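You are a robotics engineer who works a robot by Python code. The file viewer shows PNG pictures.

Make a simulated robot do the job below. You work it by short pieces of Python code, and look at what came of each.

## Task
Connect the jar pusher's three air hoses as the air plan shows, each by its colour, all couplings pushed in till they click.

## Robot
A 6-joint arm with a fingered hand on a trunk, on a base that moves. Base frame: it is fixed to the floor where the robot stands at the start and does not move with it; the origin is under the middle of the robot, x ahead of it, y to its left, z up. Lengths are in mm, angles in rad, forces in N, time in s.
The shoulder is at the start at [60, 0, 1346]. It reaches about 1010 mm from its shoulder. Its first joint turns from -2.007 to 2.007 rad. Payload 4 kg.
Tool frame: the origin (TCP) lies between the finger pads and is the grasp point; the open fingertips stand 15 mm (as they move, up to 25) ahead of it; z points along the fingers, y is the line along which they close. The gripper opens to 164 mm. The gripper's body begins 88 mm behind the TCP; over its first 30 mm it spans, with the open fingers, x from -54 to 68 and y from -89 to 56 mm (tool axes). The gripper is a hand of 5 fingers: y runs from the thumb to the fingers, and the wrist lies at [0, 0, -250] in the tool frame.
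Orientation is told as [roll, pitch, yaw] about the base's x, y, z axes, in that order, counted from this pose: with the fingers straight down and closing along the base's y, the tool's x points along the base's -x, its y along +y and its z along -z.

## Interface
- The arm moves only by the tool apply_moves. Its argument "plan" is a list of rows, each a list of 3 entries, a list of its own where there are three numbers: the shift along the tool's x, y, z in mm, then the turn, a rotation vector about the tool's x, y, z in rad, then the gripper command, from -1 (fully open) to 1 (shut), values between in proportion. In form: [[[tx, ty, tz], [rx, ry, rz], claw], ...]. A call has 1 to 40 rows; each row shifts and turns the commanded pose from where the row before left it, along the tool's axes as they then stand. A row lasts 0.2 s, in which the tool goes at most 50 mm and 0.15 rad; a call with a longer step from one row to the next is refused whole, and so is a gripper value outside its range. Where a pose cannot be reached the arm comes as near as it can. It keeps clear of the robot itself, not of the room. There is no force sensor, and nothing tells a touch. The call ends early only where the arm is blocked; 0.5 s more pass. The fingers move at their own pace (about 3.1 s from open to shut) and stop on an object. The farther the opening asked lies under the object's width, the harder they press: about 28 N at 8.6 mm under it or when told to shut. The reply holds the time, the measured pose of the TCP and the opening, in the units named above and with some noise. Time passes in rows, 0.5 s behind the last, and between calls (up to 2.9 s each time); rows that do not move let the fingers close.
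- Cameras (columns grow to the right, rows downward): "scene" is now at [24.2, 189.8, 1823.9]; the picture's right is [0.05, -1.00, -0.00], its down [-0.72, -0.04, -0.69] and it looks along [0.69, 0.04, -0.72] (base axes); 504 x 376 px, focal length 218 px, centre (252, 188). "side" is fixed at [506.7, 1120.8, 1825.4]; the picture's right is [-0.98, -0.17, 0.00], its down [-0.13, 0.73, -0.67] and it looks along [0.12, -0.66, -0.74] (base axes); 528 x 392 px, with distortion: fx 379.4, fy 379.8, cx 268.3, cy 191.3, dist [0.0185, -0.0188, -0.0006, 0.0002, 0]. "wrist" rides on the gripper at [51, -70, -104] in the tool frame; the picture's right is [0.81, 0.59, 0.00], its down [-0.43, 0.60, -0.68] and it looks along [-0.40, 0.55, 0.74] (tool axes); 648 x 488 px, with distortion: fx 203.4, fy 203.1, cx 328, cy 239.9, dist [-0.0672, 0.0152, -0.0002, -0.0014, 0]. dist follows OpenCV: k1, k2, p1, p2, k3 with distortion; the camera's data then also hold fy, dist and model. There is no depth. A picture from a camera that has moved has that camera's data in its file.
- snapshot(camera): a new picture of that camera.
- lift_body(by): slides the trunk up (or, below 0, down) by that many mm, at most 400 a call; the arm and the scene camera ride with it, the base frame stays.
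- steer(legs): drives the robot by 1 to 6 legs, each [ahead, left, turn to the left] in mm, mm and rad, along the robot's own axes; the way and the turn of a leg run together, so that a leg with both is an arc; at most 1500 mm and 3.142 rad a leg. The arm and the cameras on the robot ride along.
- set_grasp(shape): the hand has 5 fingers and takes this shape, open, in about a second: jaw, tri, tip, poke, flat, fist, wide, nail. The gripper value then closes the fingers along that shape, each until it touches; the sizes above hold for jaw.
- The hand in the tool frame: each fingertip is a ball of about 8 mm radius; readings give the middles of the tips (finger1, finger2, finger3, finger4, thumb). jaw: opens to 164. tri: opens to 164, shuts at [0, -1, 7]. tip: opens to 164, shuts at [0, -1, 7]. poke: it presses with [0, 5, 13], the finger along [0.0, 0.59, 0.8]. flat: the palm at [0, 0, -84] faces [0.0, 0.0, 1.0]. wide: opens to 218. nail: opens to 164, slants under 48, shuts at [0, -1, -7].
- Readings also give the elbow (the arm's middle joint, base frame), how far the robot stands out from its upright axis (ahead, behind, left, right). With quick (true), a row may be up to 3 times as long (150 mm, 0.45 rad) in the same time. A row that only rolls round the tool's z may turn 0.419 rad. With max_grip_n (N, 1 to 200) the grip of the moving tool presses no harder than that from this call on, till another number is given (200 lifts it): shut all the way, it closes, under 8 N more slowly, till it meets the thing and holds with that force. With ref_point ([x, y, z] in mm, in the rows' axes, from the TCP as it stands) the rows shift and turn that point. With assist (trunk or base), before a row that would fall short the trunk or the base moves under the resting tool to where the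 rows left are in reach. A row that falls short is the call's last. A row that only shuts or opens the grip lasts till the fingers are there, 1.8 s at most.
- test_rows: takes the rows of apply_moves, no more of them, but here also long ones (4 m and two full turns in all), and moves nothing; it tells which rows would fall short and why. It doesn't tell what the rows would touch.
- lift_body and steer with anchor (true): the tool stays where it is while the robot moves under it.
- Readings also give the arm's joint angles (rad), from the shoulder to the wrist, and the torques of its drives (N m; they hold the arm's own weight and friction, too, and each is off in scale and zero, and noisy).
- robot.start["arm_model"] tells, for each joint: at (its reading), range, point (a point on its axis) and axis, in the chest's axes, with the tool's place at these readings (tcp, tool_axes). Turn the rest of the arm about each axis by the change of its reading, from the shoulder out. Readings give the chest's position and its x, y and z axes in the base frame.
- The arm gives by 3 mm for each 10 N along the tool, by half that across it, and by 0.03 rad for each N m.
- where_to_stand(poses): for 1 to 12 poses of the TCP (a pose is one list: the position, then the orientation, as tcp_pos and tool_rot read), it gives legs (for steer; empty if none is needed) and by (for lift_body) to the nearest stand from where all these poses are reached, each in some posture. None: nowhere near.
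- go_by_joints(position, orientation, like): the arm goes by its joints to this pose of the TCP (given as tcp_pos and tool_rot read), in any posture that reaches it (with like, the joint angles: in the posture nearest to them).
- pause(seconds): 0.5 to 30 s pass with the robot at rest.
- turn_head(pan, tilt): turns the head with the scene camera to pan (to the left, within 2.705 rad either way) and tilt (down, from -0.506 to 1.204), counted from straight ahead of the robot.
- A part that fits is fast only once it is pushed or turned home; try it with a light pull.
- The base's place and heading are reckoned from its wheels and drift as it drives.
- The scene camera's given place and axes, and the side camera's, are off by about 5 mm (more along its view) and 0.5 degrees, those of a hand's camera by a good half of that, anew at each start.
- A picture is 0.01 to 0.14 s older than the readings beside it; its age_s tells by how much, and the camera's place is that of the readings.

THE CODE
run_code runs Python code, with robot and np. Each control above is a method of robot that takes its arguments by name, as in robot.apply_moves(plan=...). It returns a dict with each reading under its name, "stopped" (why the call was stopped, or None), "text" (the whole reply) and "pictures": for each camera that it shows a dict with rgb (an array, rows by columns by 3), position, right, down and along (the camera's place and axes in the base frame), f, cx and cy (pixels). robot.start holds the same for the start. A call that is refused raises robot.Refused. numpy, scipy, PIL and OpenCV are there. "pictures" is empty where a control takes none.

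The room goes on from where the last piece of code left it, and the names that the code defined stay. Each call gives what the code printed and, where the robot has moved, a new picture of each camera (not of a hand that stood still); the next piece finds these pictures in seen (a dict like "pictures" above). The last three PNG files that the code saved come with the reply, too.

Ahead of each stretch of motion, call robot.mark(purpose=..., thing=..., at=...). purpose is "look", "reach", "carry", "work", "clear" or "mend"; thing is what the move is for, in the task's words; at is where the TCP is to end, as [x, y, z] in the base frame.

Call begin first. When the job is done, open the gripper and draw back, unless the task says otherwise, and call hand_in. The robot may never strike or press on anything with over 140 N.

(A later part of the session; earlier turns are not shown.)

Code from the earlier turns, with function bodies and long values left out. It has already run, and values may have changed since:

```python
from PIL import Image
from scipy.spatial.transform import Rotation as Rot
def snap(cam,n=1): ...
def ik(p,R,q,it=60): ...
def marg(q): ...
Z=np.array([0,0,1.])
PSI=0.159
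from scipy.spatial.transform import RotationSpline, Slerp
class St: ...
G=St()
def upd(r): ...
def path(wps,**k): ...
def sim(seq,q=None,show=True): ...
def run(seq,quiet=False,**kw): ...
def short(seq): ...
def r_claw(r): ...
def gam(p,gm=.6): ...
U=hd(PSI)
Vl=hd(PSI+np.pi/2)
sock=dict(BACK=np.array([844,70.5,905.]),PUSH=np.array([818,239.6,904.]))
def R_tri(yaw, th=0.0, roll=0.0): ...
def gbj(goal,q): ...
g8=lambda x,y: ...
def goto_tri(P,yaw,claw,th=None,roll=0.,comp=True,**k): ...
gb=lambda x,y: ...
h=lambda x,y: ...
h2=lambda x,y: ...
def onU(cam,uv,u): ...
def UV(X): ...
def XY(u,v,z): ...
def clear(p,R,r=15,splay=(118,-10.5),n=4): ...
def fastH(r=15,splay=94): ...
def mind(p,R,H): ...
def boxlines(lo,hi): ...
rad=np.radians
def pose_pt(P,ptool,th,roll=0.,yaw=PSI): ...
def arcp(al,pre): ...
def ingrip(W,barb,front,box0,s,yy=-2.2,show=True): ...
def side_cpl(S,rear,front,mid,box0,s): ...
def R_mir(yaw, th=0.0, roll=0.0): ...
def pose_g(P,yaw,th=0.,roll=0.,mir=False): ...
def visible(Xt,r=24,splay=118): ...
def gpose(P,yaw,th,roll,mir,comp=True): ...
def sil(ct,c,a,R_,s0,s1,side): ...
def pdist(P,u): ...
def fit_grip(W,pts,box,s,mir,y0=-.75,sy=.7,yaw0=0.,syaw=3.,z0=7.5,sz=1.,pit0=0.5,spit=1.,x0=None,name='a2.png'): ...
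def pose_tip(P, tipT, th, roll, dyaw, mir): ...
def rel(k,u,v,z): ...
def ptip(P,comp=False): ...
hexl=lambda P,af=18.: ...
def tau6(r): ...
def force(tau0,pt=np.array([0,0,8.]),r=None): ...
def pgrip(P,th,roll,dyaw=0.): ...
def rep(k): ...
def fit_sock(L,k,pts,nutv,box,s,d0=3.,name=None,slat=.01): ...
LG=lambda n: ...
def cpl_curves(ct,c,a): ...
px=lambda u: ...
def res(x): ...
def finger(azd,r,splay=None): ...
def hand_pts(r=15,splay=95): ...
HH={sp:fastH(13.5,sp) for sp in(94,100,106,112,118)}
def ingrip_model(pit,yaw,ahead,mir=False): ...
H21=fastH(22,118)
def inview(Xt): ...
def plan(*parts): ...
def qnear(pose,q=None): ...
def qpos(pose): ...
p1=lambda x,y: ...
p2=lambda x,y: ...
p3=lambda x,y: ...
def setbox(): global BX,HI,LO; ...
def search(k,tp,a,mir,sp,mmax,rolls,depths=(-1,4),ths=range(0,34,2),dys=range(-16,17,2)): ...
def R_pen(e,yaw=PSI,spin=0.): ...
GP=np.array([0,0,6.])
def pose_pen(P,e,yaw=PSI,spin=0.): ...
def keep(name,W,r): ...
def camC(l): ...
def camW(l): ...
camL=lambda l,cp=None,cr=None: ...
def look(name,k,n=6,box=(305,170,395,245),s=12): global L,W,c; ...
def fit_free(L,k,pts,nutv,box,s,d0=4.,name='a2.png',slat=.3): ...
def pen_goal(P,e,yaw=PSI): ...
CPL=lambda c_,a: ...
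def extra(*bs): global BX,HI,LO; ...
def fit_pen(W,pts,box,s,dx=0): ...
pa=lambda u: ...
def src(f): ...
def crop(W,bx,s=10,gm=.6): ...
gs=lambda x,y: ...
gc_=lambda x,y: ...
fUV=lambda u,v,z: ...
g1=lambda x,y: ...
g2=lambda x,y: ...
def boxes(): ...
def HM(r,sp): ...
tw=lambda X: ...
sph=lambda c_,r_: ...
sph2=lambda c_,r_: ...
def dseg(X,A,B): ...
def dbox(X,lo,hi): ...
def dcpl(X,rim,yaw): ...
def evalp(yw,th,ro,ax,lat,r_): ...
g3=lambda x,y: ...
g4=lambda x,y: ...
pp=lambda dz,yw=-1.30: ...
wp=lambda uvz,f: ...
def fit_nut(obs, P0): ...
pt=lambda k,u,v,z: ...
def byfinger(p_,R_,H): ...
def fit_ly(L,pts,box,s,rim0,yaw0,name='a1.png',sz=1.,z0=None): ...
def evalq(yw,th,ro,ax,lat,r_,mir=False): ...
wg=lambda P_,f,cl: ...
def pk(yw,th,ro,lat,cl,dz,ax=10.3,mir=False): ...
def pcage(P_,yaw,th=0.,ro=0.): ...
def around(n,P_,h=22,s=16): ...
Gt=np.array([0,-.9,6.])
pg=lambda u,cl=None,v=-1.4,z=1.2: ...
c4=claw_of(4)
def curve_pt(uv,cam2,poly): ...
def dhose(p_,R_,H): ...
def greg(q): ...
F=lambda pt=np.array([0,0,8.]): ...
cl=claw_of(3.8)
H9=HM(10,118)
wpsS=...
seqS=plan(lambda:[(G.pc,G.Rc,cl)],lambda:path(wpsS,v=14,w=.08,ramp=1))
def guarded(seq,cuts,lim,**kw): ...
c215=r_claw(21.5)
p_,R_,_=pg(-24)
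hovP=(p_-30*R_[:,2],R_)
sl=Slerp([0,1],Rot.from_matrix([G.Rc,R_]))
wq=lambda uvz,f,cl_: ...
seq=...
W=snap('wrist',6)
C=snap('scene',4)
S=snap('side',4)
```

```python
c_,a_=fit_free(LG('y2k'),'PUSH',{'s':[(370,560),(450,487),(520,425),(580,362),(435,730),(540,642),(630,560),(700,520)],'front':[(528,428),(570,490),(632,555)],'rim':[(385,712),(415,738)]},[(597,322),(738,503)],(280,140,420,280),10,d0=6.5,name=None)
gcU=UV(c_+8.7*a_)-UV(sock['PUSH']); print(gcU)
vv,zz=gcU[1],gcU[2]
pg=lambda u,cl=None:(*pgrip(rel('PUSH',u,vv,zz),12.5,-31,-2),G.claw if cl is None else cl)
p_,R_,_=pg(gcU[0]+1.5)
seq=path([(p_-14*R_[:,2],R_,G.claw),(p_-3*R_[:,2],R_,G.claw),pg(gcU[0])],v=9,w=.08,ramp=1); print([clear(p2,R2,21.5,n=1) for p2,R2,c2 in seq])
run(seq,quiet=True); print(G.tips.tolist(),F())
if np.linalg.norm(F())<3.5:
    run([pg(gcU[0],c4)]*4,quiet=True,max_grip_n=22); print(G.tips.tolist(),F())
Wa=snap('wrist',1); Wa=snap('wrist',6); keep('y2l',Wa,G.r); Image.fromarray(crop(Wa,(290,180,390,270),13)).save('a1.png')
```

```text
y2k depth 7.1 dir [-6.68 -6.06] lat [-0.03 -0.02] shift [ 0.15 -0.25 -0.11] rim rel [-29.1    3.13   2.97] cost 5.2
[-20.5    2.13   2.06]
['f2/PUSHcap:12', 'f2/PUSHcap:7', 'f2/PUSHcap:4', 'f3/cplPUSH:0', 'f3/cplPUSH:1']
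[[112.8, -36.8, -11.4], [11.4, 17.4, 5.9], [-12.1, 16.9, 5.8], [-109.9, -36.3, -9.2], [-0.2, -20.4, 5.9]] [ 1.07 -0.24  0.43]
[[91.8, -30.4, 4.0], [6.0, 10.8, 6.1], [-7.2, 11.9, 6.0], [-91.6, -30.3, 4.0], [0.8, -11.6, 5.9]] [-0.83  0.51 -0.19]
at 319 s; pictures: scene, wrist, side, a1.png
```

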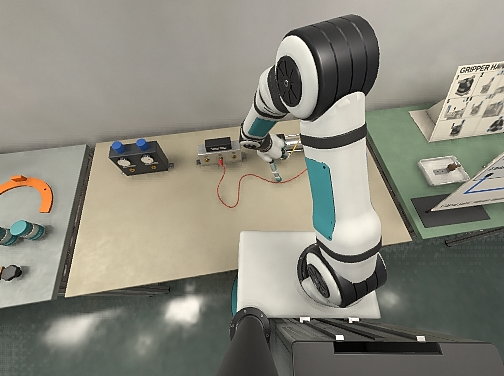

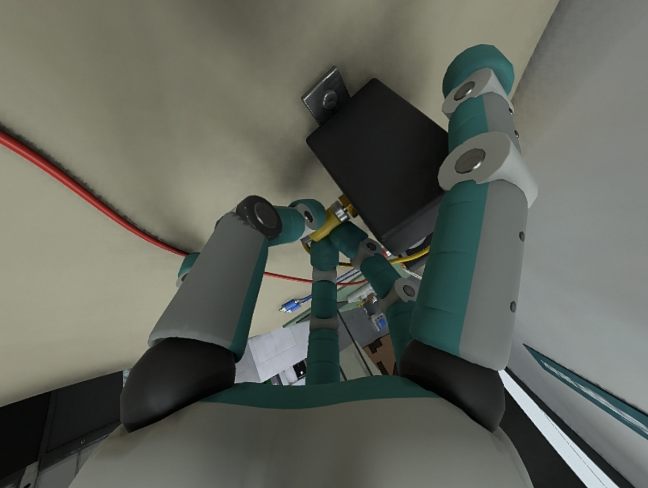

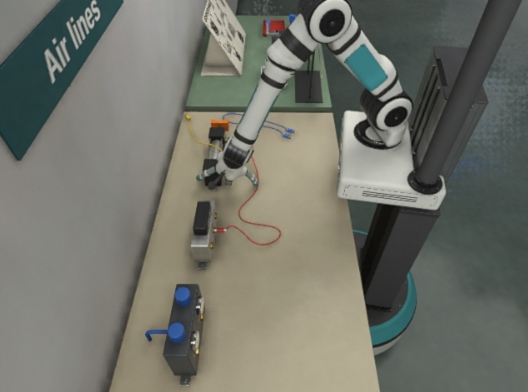

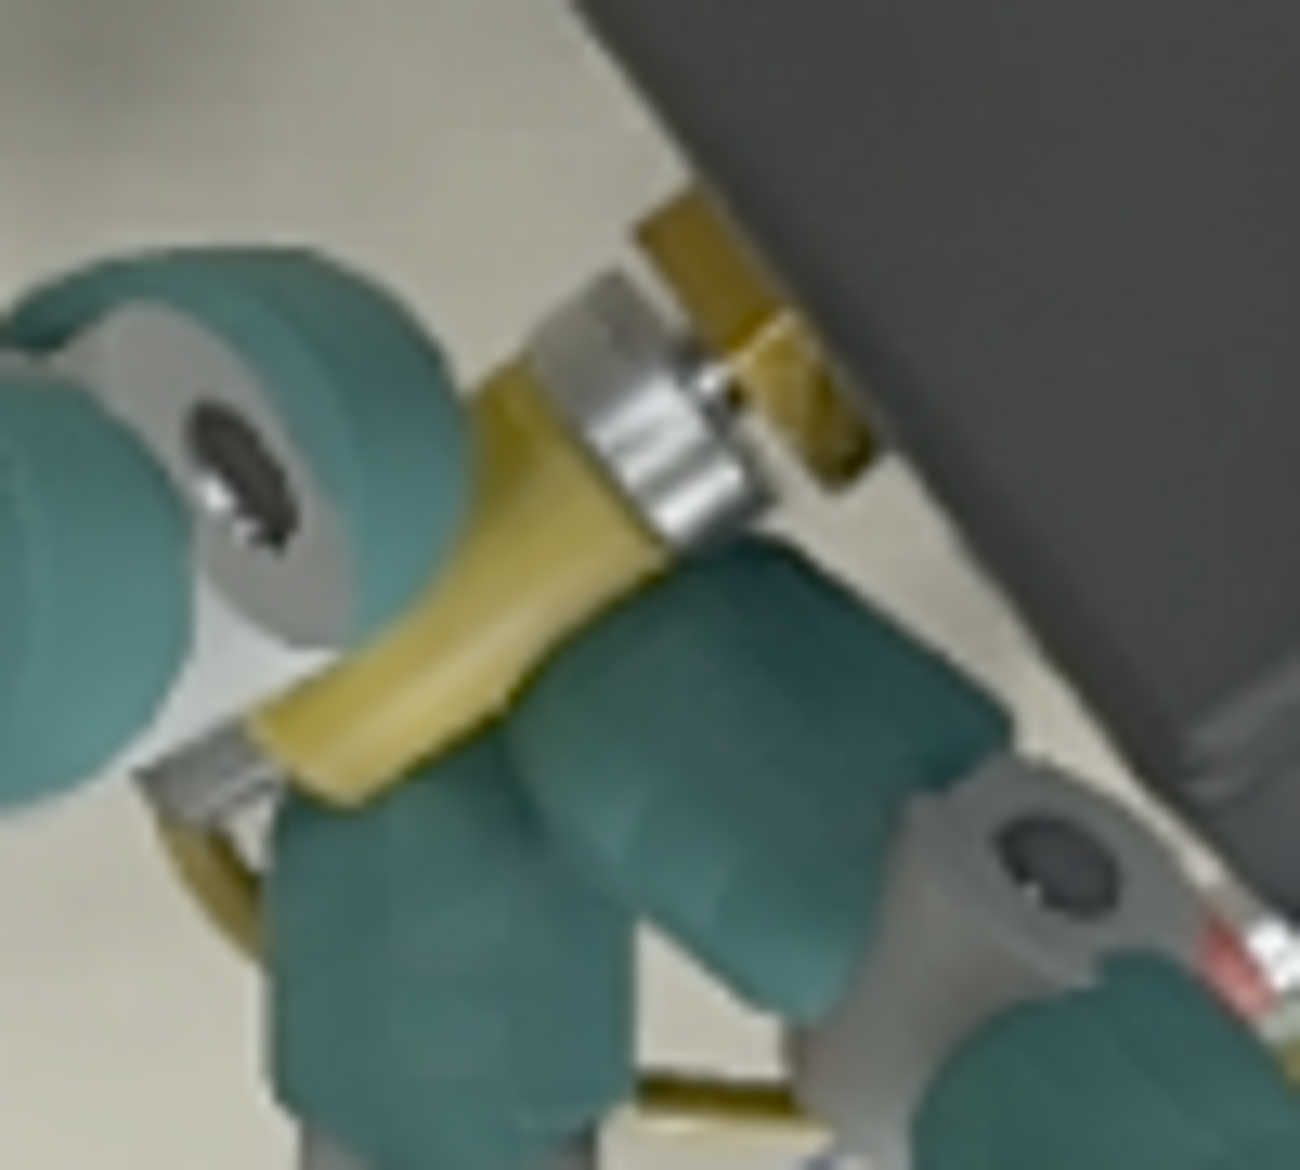

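```python
pts={'s':[(470,402),(530,348),(610,275),(370,795),(480,722),(665,565),(770,505)],'rim':[(245,720),(285,770),(340,806)],'front':[(528,358),(570,430),(625,510),(668,555)],'collar':[(615,272),(665,340),(775,490)]}
t1,a1=fit_grip(Wa,pts,(290,180,390,270),13,False,y0=-.6,yaw0=-4,syaw=3,z0=8,sz=2.5,pit0=12,spit=4,name='a1.png')
pts={'s':[(500,455),(580,392),(675,292),(430,890),(560,792),(760,622),(850,548)],'rim':[(258,752),(310,830),(395,900)],'front':[(582,402),(630,470),(700,560),(760,610)],'collar':[(680,290),(750,370),(862,530)]}
t0,a0=fit_grip(LG('y2c')['W'],pts,(290,180,390,260),14,False,y0=-.6,yaw0=-4,syaw=3,z0=8,sz=2.5,pit0=12,spit=4,name=None)
```

```text
rim [-9.65 -0.36  7.96] pitch 11.4 yaw -1.7 tip [26.32 -1.47 15.19] rms px 0.38
rim [-7.63 -0.02  4.87] pitch 11.0 yaw -5.3 tip [28.23 -3.42 11.87] rms px 0.37
at 319 s; pictures: a1.png
```

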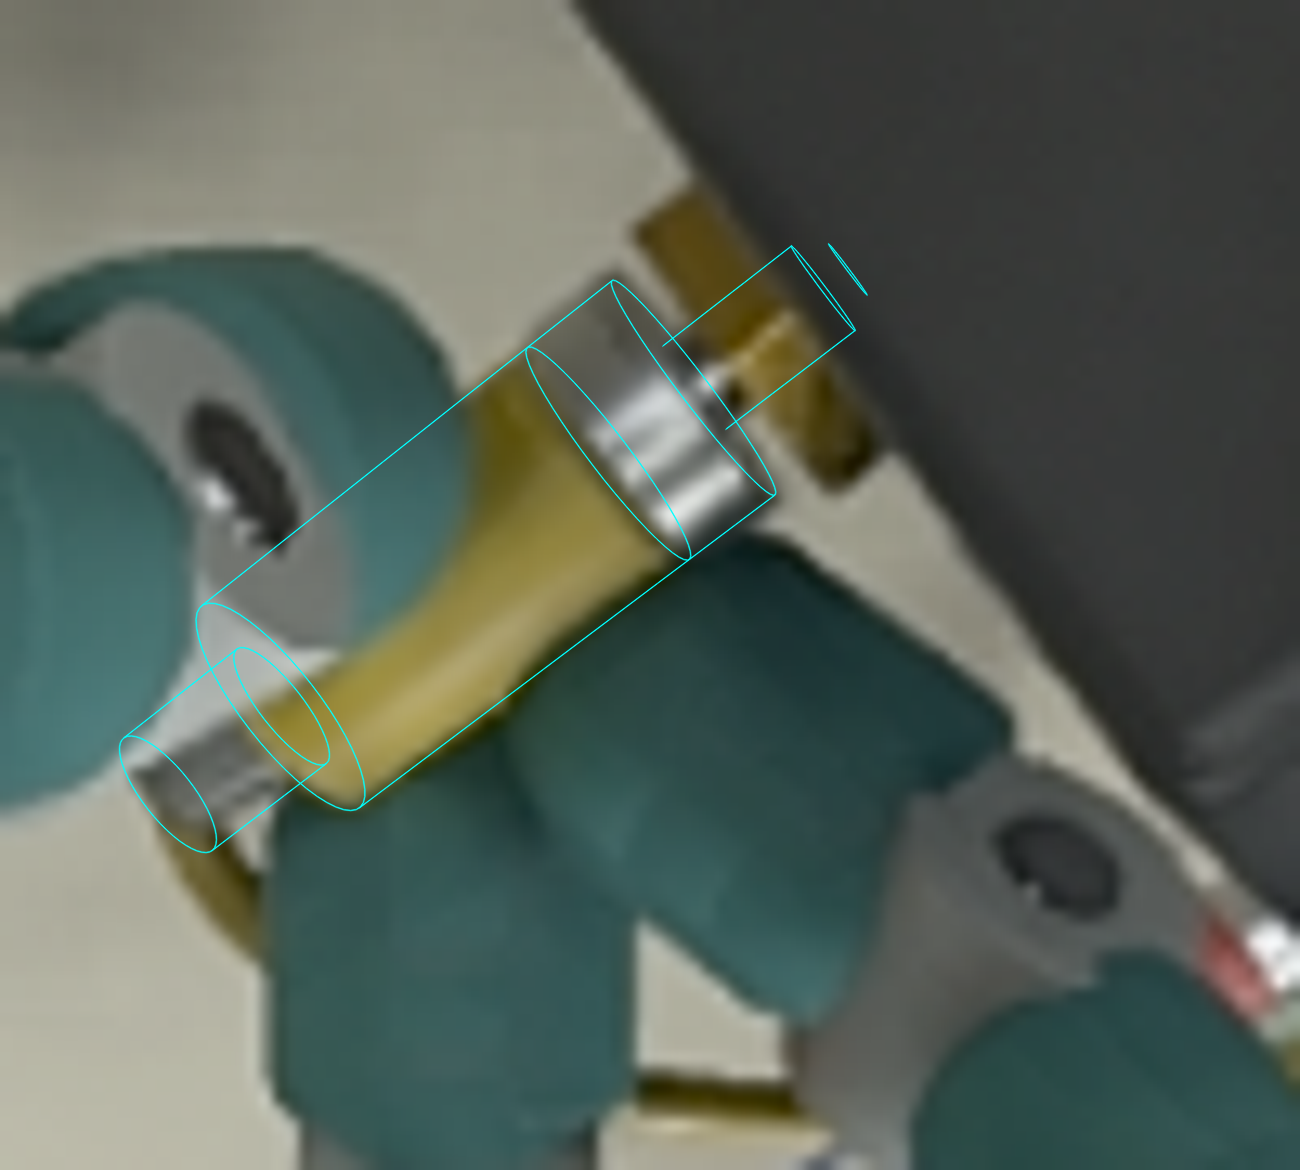

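```python
p_=G.pc+G.Rc@np.array([-.6,0,4.6]); R_=G.Rc.copy(); print(UV(p_+R_@Gt)-UV(sock['PUSH']),clear(p_,R_,18.5,n=6))
c18=r_claw(18.5)
run([(G.pc,R_,c18),(.5*(G.pc+p_),R_,c18),(p_,R_,c18)],quiet=True); print(F())
run([(p_,R_,c4)]*3,quiet=True,max_grip_n=22); print(G.tips.tolist(),F())
Wa=snap('wrist',1); Wa=snap('wrist',6); keep('y2m',Wa,G.r); Image.fromarray(crop(Wa,(290,180,390,270),13)).save('a1.png')
```

```text
[-20.09  -0.24  -1.91] f2/cplPUSH:-1 f3/cplPUSH:0 th/cplPUSH:2 f2/PUSHcap:2 f2/rod:2 f4/table:5
[ 2.62 -0.88 -1.8 ]
[[97.1, -31.5, 1.0], [6.9, 12.7, 5.8], [-7.0, 11.3, 5.7], [-96.0, -31.0, 1.3], [-0.2, -12.9, 5.0]] [-0.77  1.68  0.04]
at 323 s; pictures: scene, wrist, side, a1.png
```

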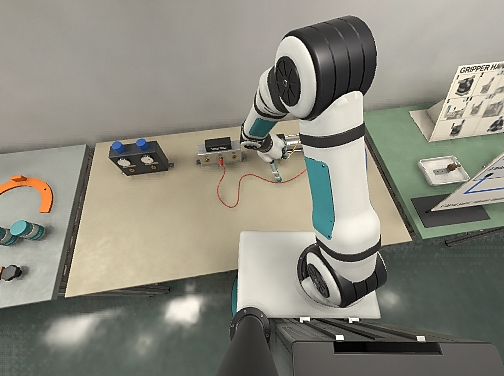

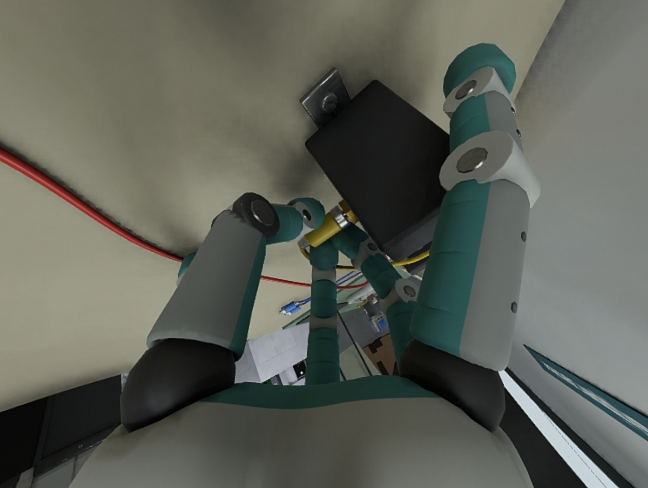

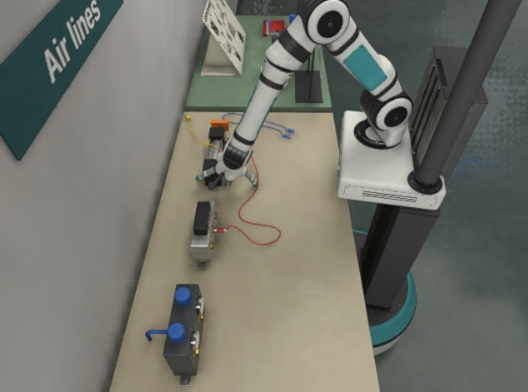

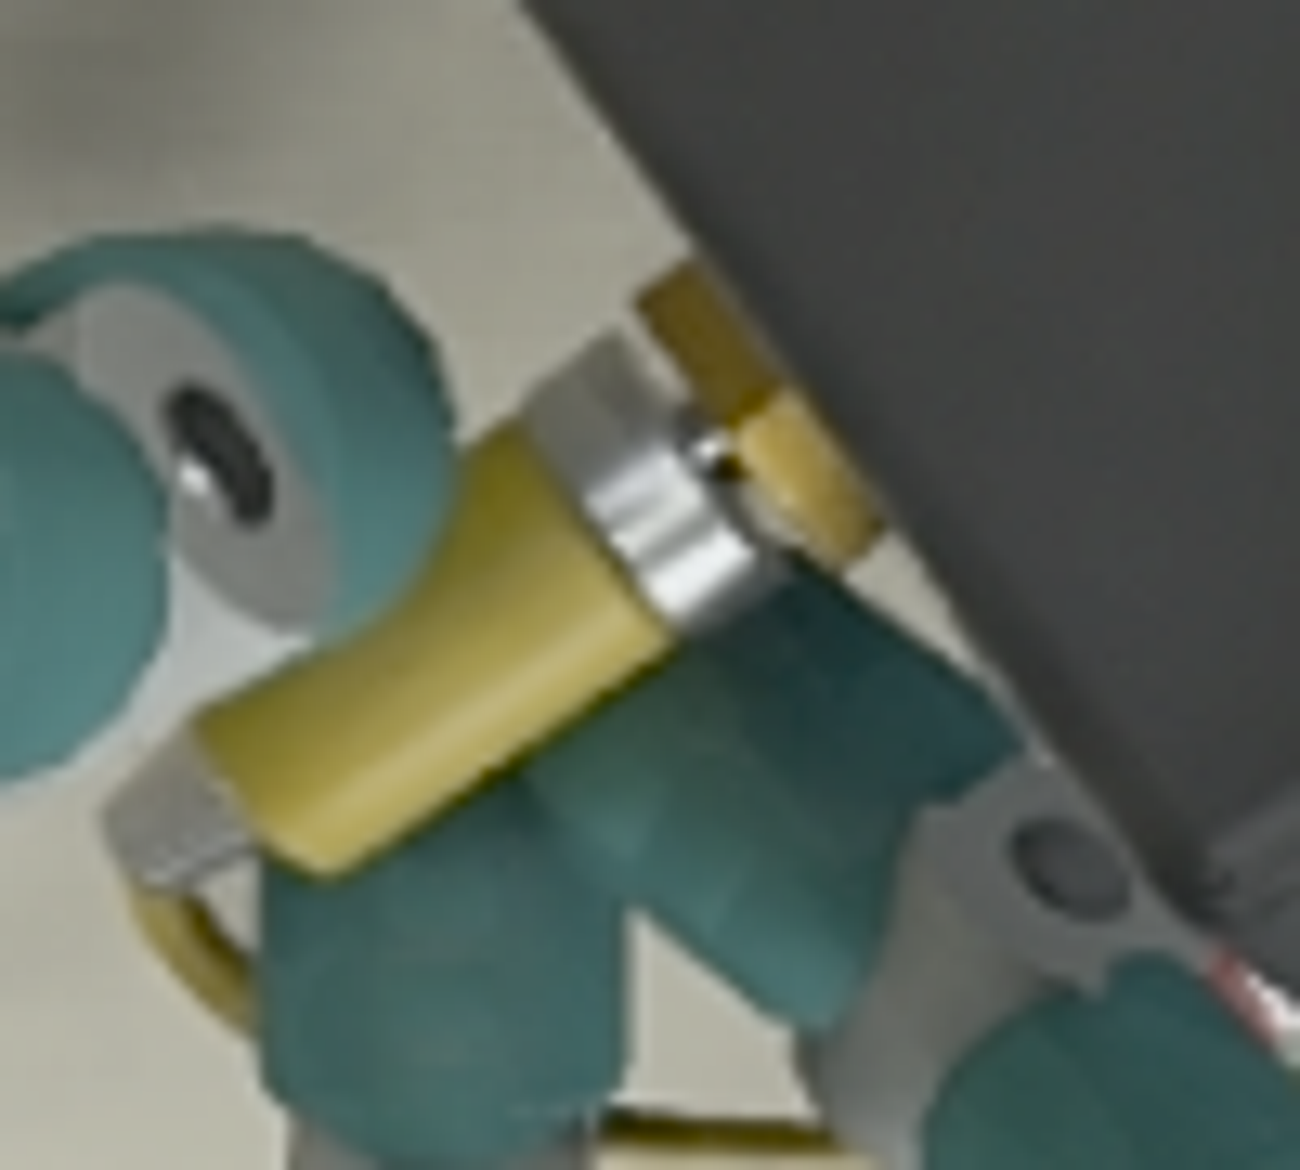

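```python
pA=G.pc.copy(); RA=G.Rc.copy(); ims=[]
robot.mark(purpose='mend',thing='yellow coupling, half out of PUSH, lifted clear',at=[float(x) for x in pA-14*U])
for du in(5,8,10.5):
    run([(pA-du*U,RA,c4)],quiet=True); f=F(); print(du,f,UV(G.p-G.pc))
    Wb=snap('wrist',1); Wb=snap('wrist',3); ims.append(crop(Wb,(300,180,365,255),8))
    if f[0]<-15.5: break
Image.fromarray(np.hstack(ims)).save('a1.png')
```

```text
5 [-9.31  3.65 -0.89] [4.92 0.71 2.1 ]
8 [ 0.23 -0.34 -0.8 ] [0.18 1.04 1.3 ]
10.5 [-0.89 -0.31  0.77] [0.61 0.76 2.1 ]
at 329 s; pictures: scene, wrist, side, a1.png
```

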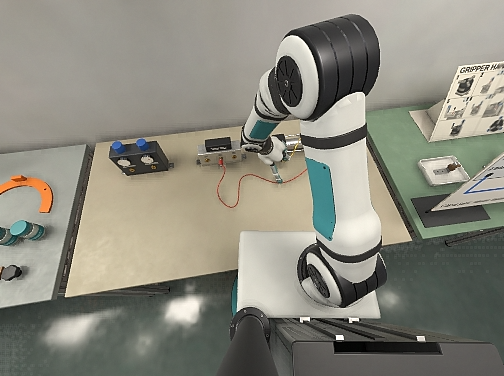

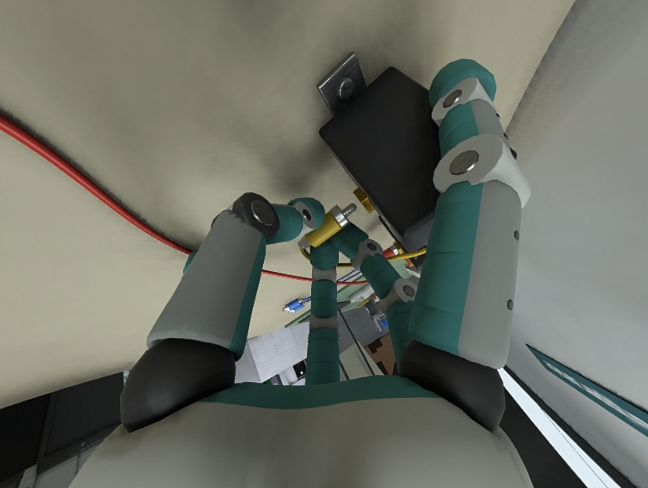

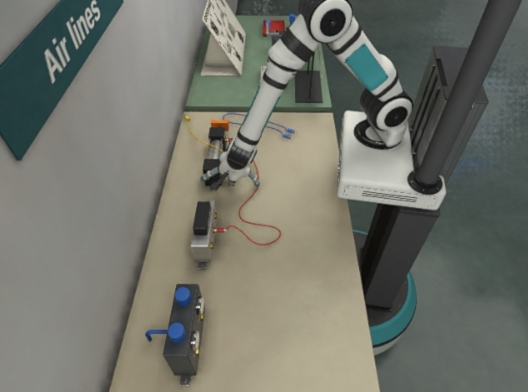

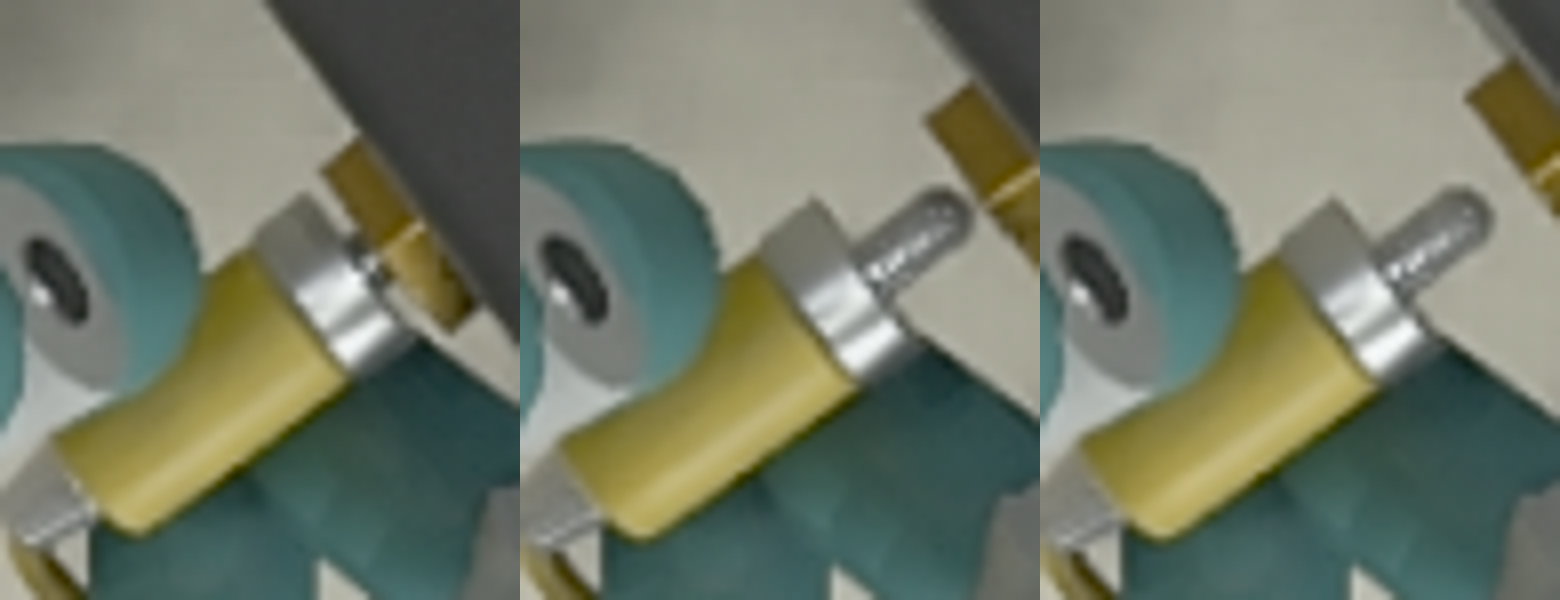

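```python
keep('y2n',Wb,G.r); BT=np.array([-18.,0,2.])
def pb(uvz,th,ro=0.,yaw=PSI):
    R_=R_tri(yaw,rad(th),rad(ro)); return fUV(*uvz)-R_@BT,R_,c4
print(UV(G.pc+G.Rc@BT))
w_up=[(G.pc-3*U+7*Vl+3*Z,RA,c4),(G.pc-8*U+22*Vl+35*Z,RA,c4),pb((840,70,1070),28,-14),pb((925,-15,1230),48,0),pb((950,-45,1380),58),pb((945,-35,1475),60)]
seqU=path(w_up,v=42,w=.12); Q=sim(seqU); print(short(seqU))
print([round(float(mind(p2,R2,HH[94])[0])) for p2,R2,c2 in seqU])
w_fw=[pb((860,-25,1480),54),pb((760,-25,1465),42),pb((690,-35,1400),32),pb((675,-35,1365),29)]
seqF=plan(lambda:seqU,lambda:path(w_fw,v=30,w=.12,ramp=4)); Q=sim(seqF); print(short(seqF[:40]),np.round(Q[len(seqU)::3],2))
```

```text
[795.41 106.6  900.87]
rows 19 end q [ 0.22 -0.08  1.57  0.52  0.7   0.97] min margins [1.46 0.24 0.29 1.79 0.71 0.21] max step [0.1  0.13 0.08 0.3  0.09 0.31]
every row is in reach
[-4, 12, 26, 45, 72, 99, 99, 84, 69, 55, 45, 39, 34, 31, 32, 34, 36, 39, 40]
rows 34 end q [ 0.45 -0.5   1.98  0.3   1.25  0.92] min margins [ 1.46 -0.19  0.29  1.79  0.15  0.21] max step [0.1  0.13 0.08 0.3  0.09 0.31]
would fall short: row 26, 27, 28, 29, 30, 31, 33 (row 26: joint 2 at its end (1 is at the shoulder); short by 15.0 mm and 0.035 rad; no clear posture reaches the last pose from here; it does with the  [[ 0.22 -0.08  1.57  0.52  0.7   0.97]
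 [ 0.23 -0.15  1.61  0.48  0.77  1.  ]
 [ 0.29 -0.3   1.68  0.41  0.97  1.03]
 [ 0.37 -0.41  1.75  0.36  1.2   1.01]
 [ 0.45 -0.48  1.9   0.32  1.27  0.94]
 [ 0.45 -0.5   1.98  0.3   1.25  0.92]]
at 329 s; pictures: scene, wrist, side
```

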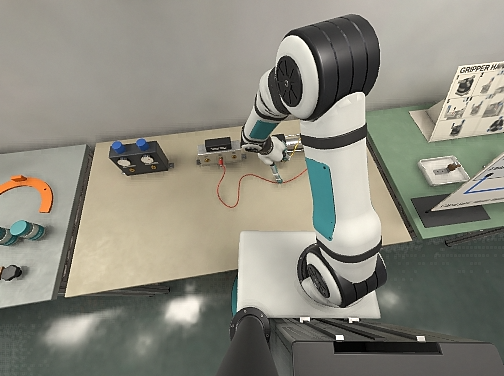

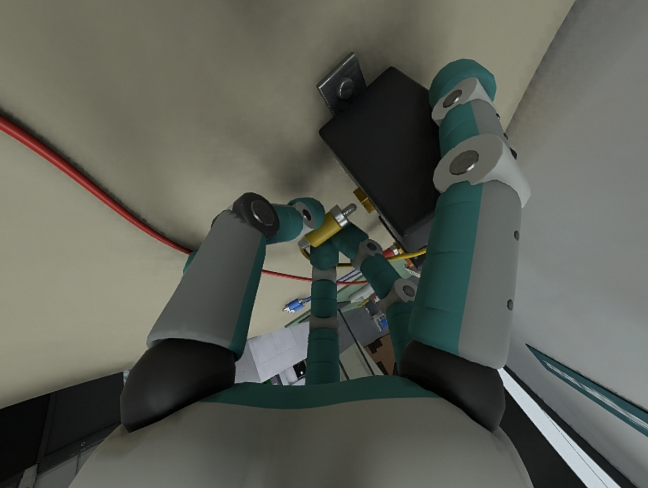

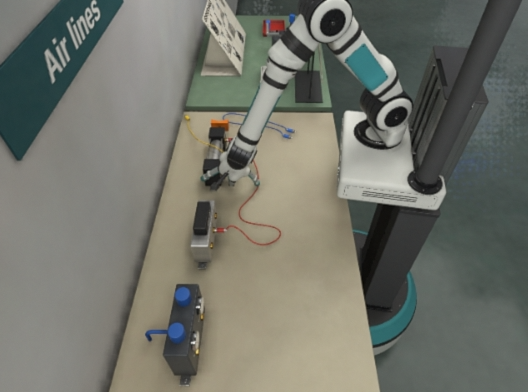

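```python
def bestlean(uvz,yaws=(PSI,)):
    out=[]
    for th in range(0,70,5):
        for ro in range(-40,50,10):
            for yw in yaws:
                p2,R2,_=pb(uvz,th,ro,yw); q,e=ik(G.cR.T@(p2-G.cp),G.cR.T@R2,np.array([.3,-.2,1.6,.3,1.,1.]))
                if e<1e-3: m=marg(q); out.append((round(float(min(m[1],m[2],m[4])),2),th,ro,round(yw,2),np.round(q,2)))
    return sorted(out,key=lambda t:-t[0])[:2]
for uvz in((860,-25,1475),(770,-30,1465),(720,-40,1400),(690,-40,1360),(690,60,1290),(690,-60,1360)): print(uvz,bestlean(uvz))
```

```text
(860, -25, 1475) [(0.21, 30, -40, 0.16, array([-0.17, -0.1 ,  1.51, -0.65,  1.18,  1.47])), (0.21, 35, -10, 0.16, array([ 0.11, -0.08,  1.39,  0.02,  1.2 ,  1.25]))]
(770, -30, 1465) [(0.07, 25, -20, 0.16, array([ 0.04, -0.24,  1.55, -0.23,  1.33,  1.29])), (0.05, 30, -10, 0.16, array([ 0.17, -0.26,  1.56,  0.02,  1.3 ,  1.19]))]
(720, -40, 1400) [(0.01, 15, -20, 0.16, array([ 0.06, -0.3 ,  1.74, -0.27,  1.37,  1.31])), (-0.0, 20, 0, 0.16, array([ 0.32, -0.27,  1.69,  0.16,  1.42,  1.09]))]
(690, -40, 1360) [(-0.0, 15, 0, 0.16, array([ 0.33, -0.31,  1.81,  0.13,  1.42,  1.07])), (-0.01, 10, -10, 0.16, array([ 0.19, -0.31,  1.81, -0.1 ,  1.42,  1.21]))]
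(690, 60, 1290) [(0.01, 5, 0, 0.16, array([ 0.01, -0.3 ,  1.96,  0.02,  1.4 ,  1.4 ])), (0.0, 5, -20, 0.16, array([-0.25, -0.31,  2.01, -0.36,  1.4 ,  1.7 ]))]
(690, -60, 1360) [(-0.0, 5, -40, 0.16, array([-0.12, -0.32,  1.95, -0.7 ,  1.41,  1.58])), (0.0, 5, -30, 0.16, array([-0.01, -0.3 ,  1.87, -0.51,  1.41,  1.44]))]
at 329 s; pictures: none, as the robot has not moved
```

```python
for uvz in((860,-25,1325),(770,-30,1315),(700,-35,1260),(672,-35,1215),(685,90,1120)): print(uvz,bestlean(uvz)[:1])
w_up=[(G.pc-3*U+7*Vl+3*Z,RA,c4),(G.pc-8*U+22*Vl+35*Z,RA,c4),pb((840,70,1070),22,-16),pb((920,-15,1210),36,-5),pb((942,-40,1325),42,0)]
seqU=path(w_up,v=42,w=.12); Q=sim(seqU); print([round(float(mind(p2,R2,HH[94])[0])) for p2,R2,c2 in seqU])
w_fw=[pb((860,-30,1328),32),pb((770,-30,1315),16),pb((700,-35,1265),4),pb((675,-35,1218),0)]
seqF=plan(lambda:seqU,lambda:path(w_fw,v=30,w=.12,ramp=4)); Q=sim(seqF); print(short(seqF[:40]),np.round(Q[len(seqU)::3],2))
```

```text
(860, -25, 1325) [(0.3, 20, -40, 0.16, array([-0.2 , -0.02,  1.77, -0.76,  1.11,  1.73]))]
(770, -30, 1315) [(0.16, 10, -30, 0.16, array([-0.11, -0.15,  1.85, -0.53,  1.26,  1.59]))]
(700, -35, 1260) [(0.1, 0, -30, 0.16, array([-0.09, -0.21,  2.04, -0.54,  1.31,  1.64]))]
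(672, -35, 1215) [(0.12, 0, 0, 0.16, array([ 0.26, -0.19,  2.05,  0.  ,  1.28,  1.15]))]
(685, 90, 1120) [(0.25, 0, -30, 0.16, array([-0.44, -0.07,  2.27, -0.55,  1.16,  2.13]))]
rows 16 end q [0.18 0.05 1.66 0.34 0.76 1.06] min margins [1.46 0.36 0.34 1.79 0.66 0.21] max step [0.08 0.12 0.08 0.16 0.06 0.22]
[-5, 11, 24, 42, 66, 96, 97, 81, 65, 49, 37, 29, 22, 19, 18, 18]
rows 31 end q [ 0.26 -0.19  2.04  0.    1.29  1.15] min margins [1.46 0.12 0.34 1.79 0.07 0.21] max step [0.08 0.12 0.08 0.16 0.1  0.22]
every row is in reach [[ 0.18  0.05  1.66  0.34  0.76  1.06]
 [ 0.19 -0.01  1.7   0.29  0.85  1.1 ]
 [ 0.2  -0.11  1.74  0.18  1.09  1.16]
 [ 0.23 -0.17  1.82  0.08  1.3   1.16]
 [ 0.25 -0.19  1.97  0.02  1.33  1.15]
 [ 0.26 -0.19  2.04  0.    1.29  1.15]]
at 329 s; pictures: scene, wrist, side
```

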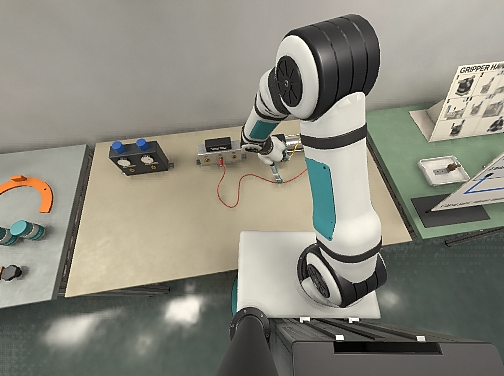

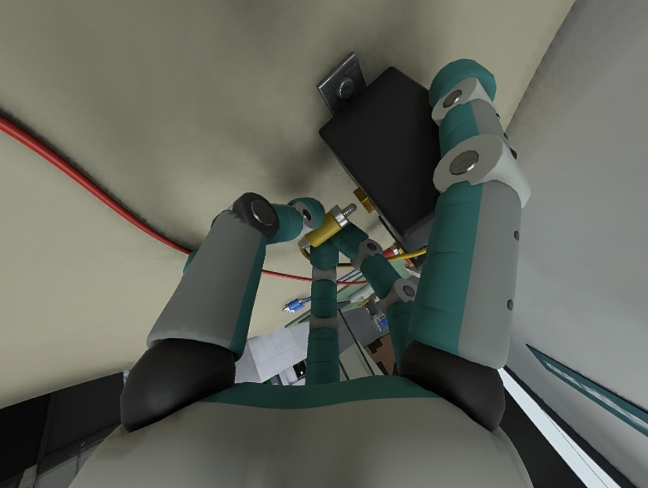

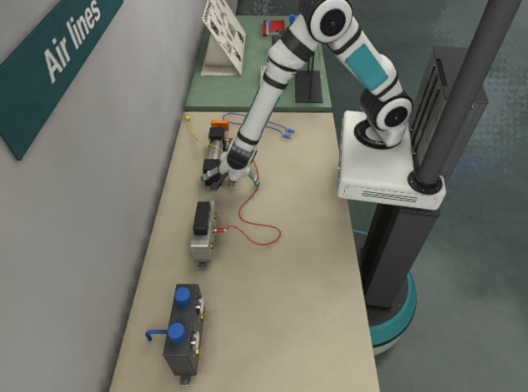

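```python
robot.mark(purpose='mend',thing='yellow hose, lifted over the pusher so that its other end can be gripped',at=[float(x) for x in w_up[-1][0]+150*Z])
seqU=plan(lambda:[(G.pc+6*Vl,RA,c4)],lambda:path(w_up[1:],v=40,w=.12))
run(seqU); S1=snap('side',2)
def body(dz):
    r=robot.lift_body(by=float(dz)); z0=G.cp[2]; upd(r); G.pc=G.pc+dz*Z; print('chest z',G.cp[2],'stopped',r['stopped'],'err',G.p-G.pc)
body(150)
S=snap('side',1); S=snap('side',3); W=snap('wrist',3); keep('y2o',W,G.r)
Image.fromarray(np.hstack([crop(S1,(140,0,290,200),5,.8),crop(S,(140,0,290,200),5,.8)])).save('a1.png')
C=snap('scene',3); Image.fromarray(crop(C,(230,40,400,220),7,.8)).save('a2.png')
```

```text
t 332.8 p [ 949.6  114.  1342. ] err [1.3 2.4 3.5] rot err mrad [-4.2 -1.7 -5.4] open 13.5
 tips [[88.7, -28.3, 5.4], [5.0, 11.1, 6.3], [-7.6, 10.3, 5.0], [-89.6, -29.7, 4.5], [-0.2, -12.9, 5.0]]
 q [0.173, 0.042, 0.0, 1.658, 0.318, 0.761, 1.087] tau [0.69, -15.16, 0.77, -9.53, 0.44, -1.17, -0.2]
chest z 1339.3 stopped None err [1.76 1.84 2.97]
at 340 s; pictures: scene, wrist, side, a1.png, a2.png
```

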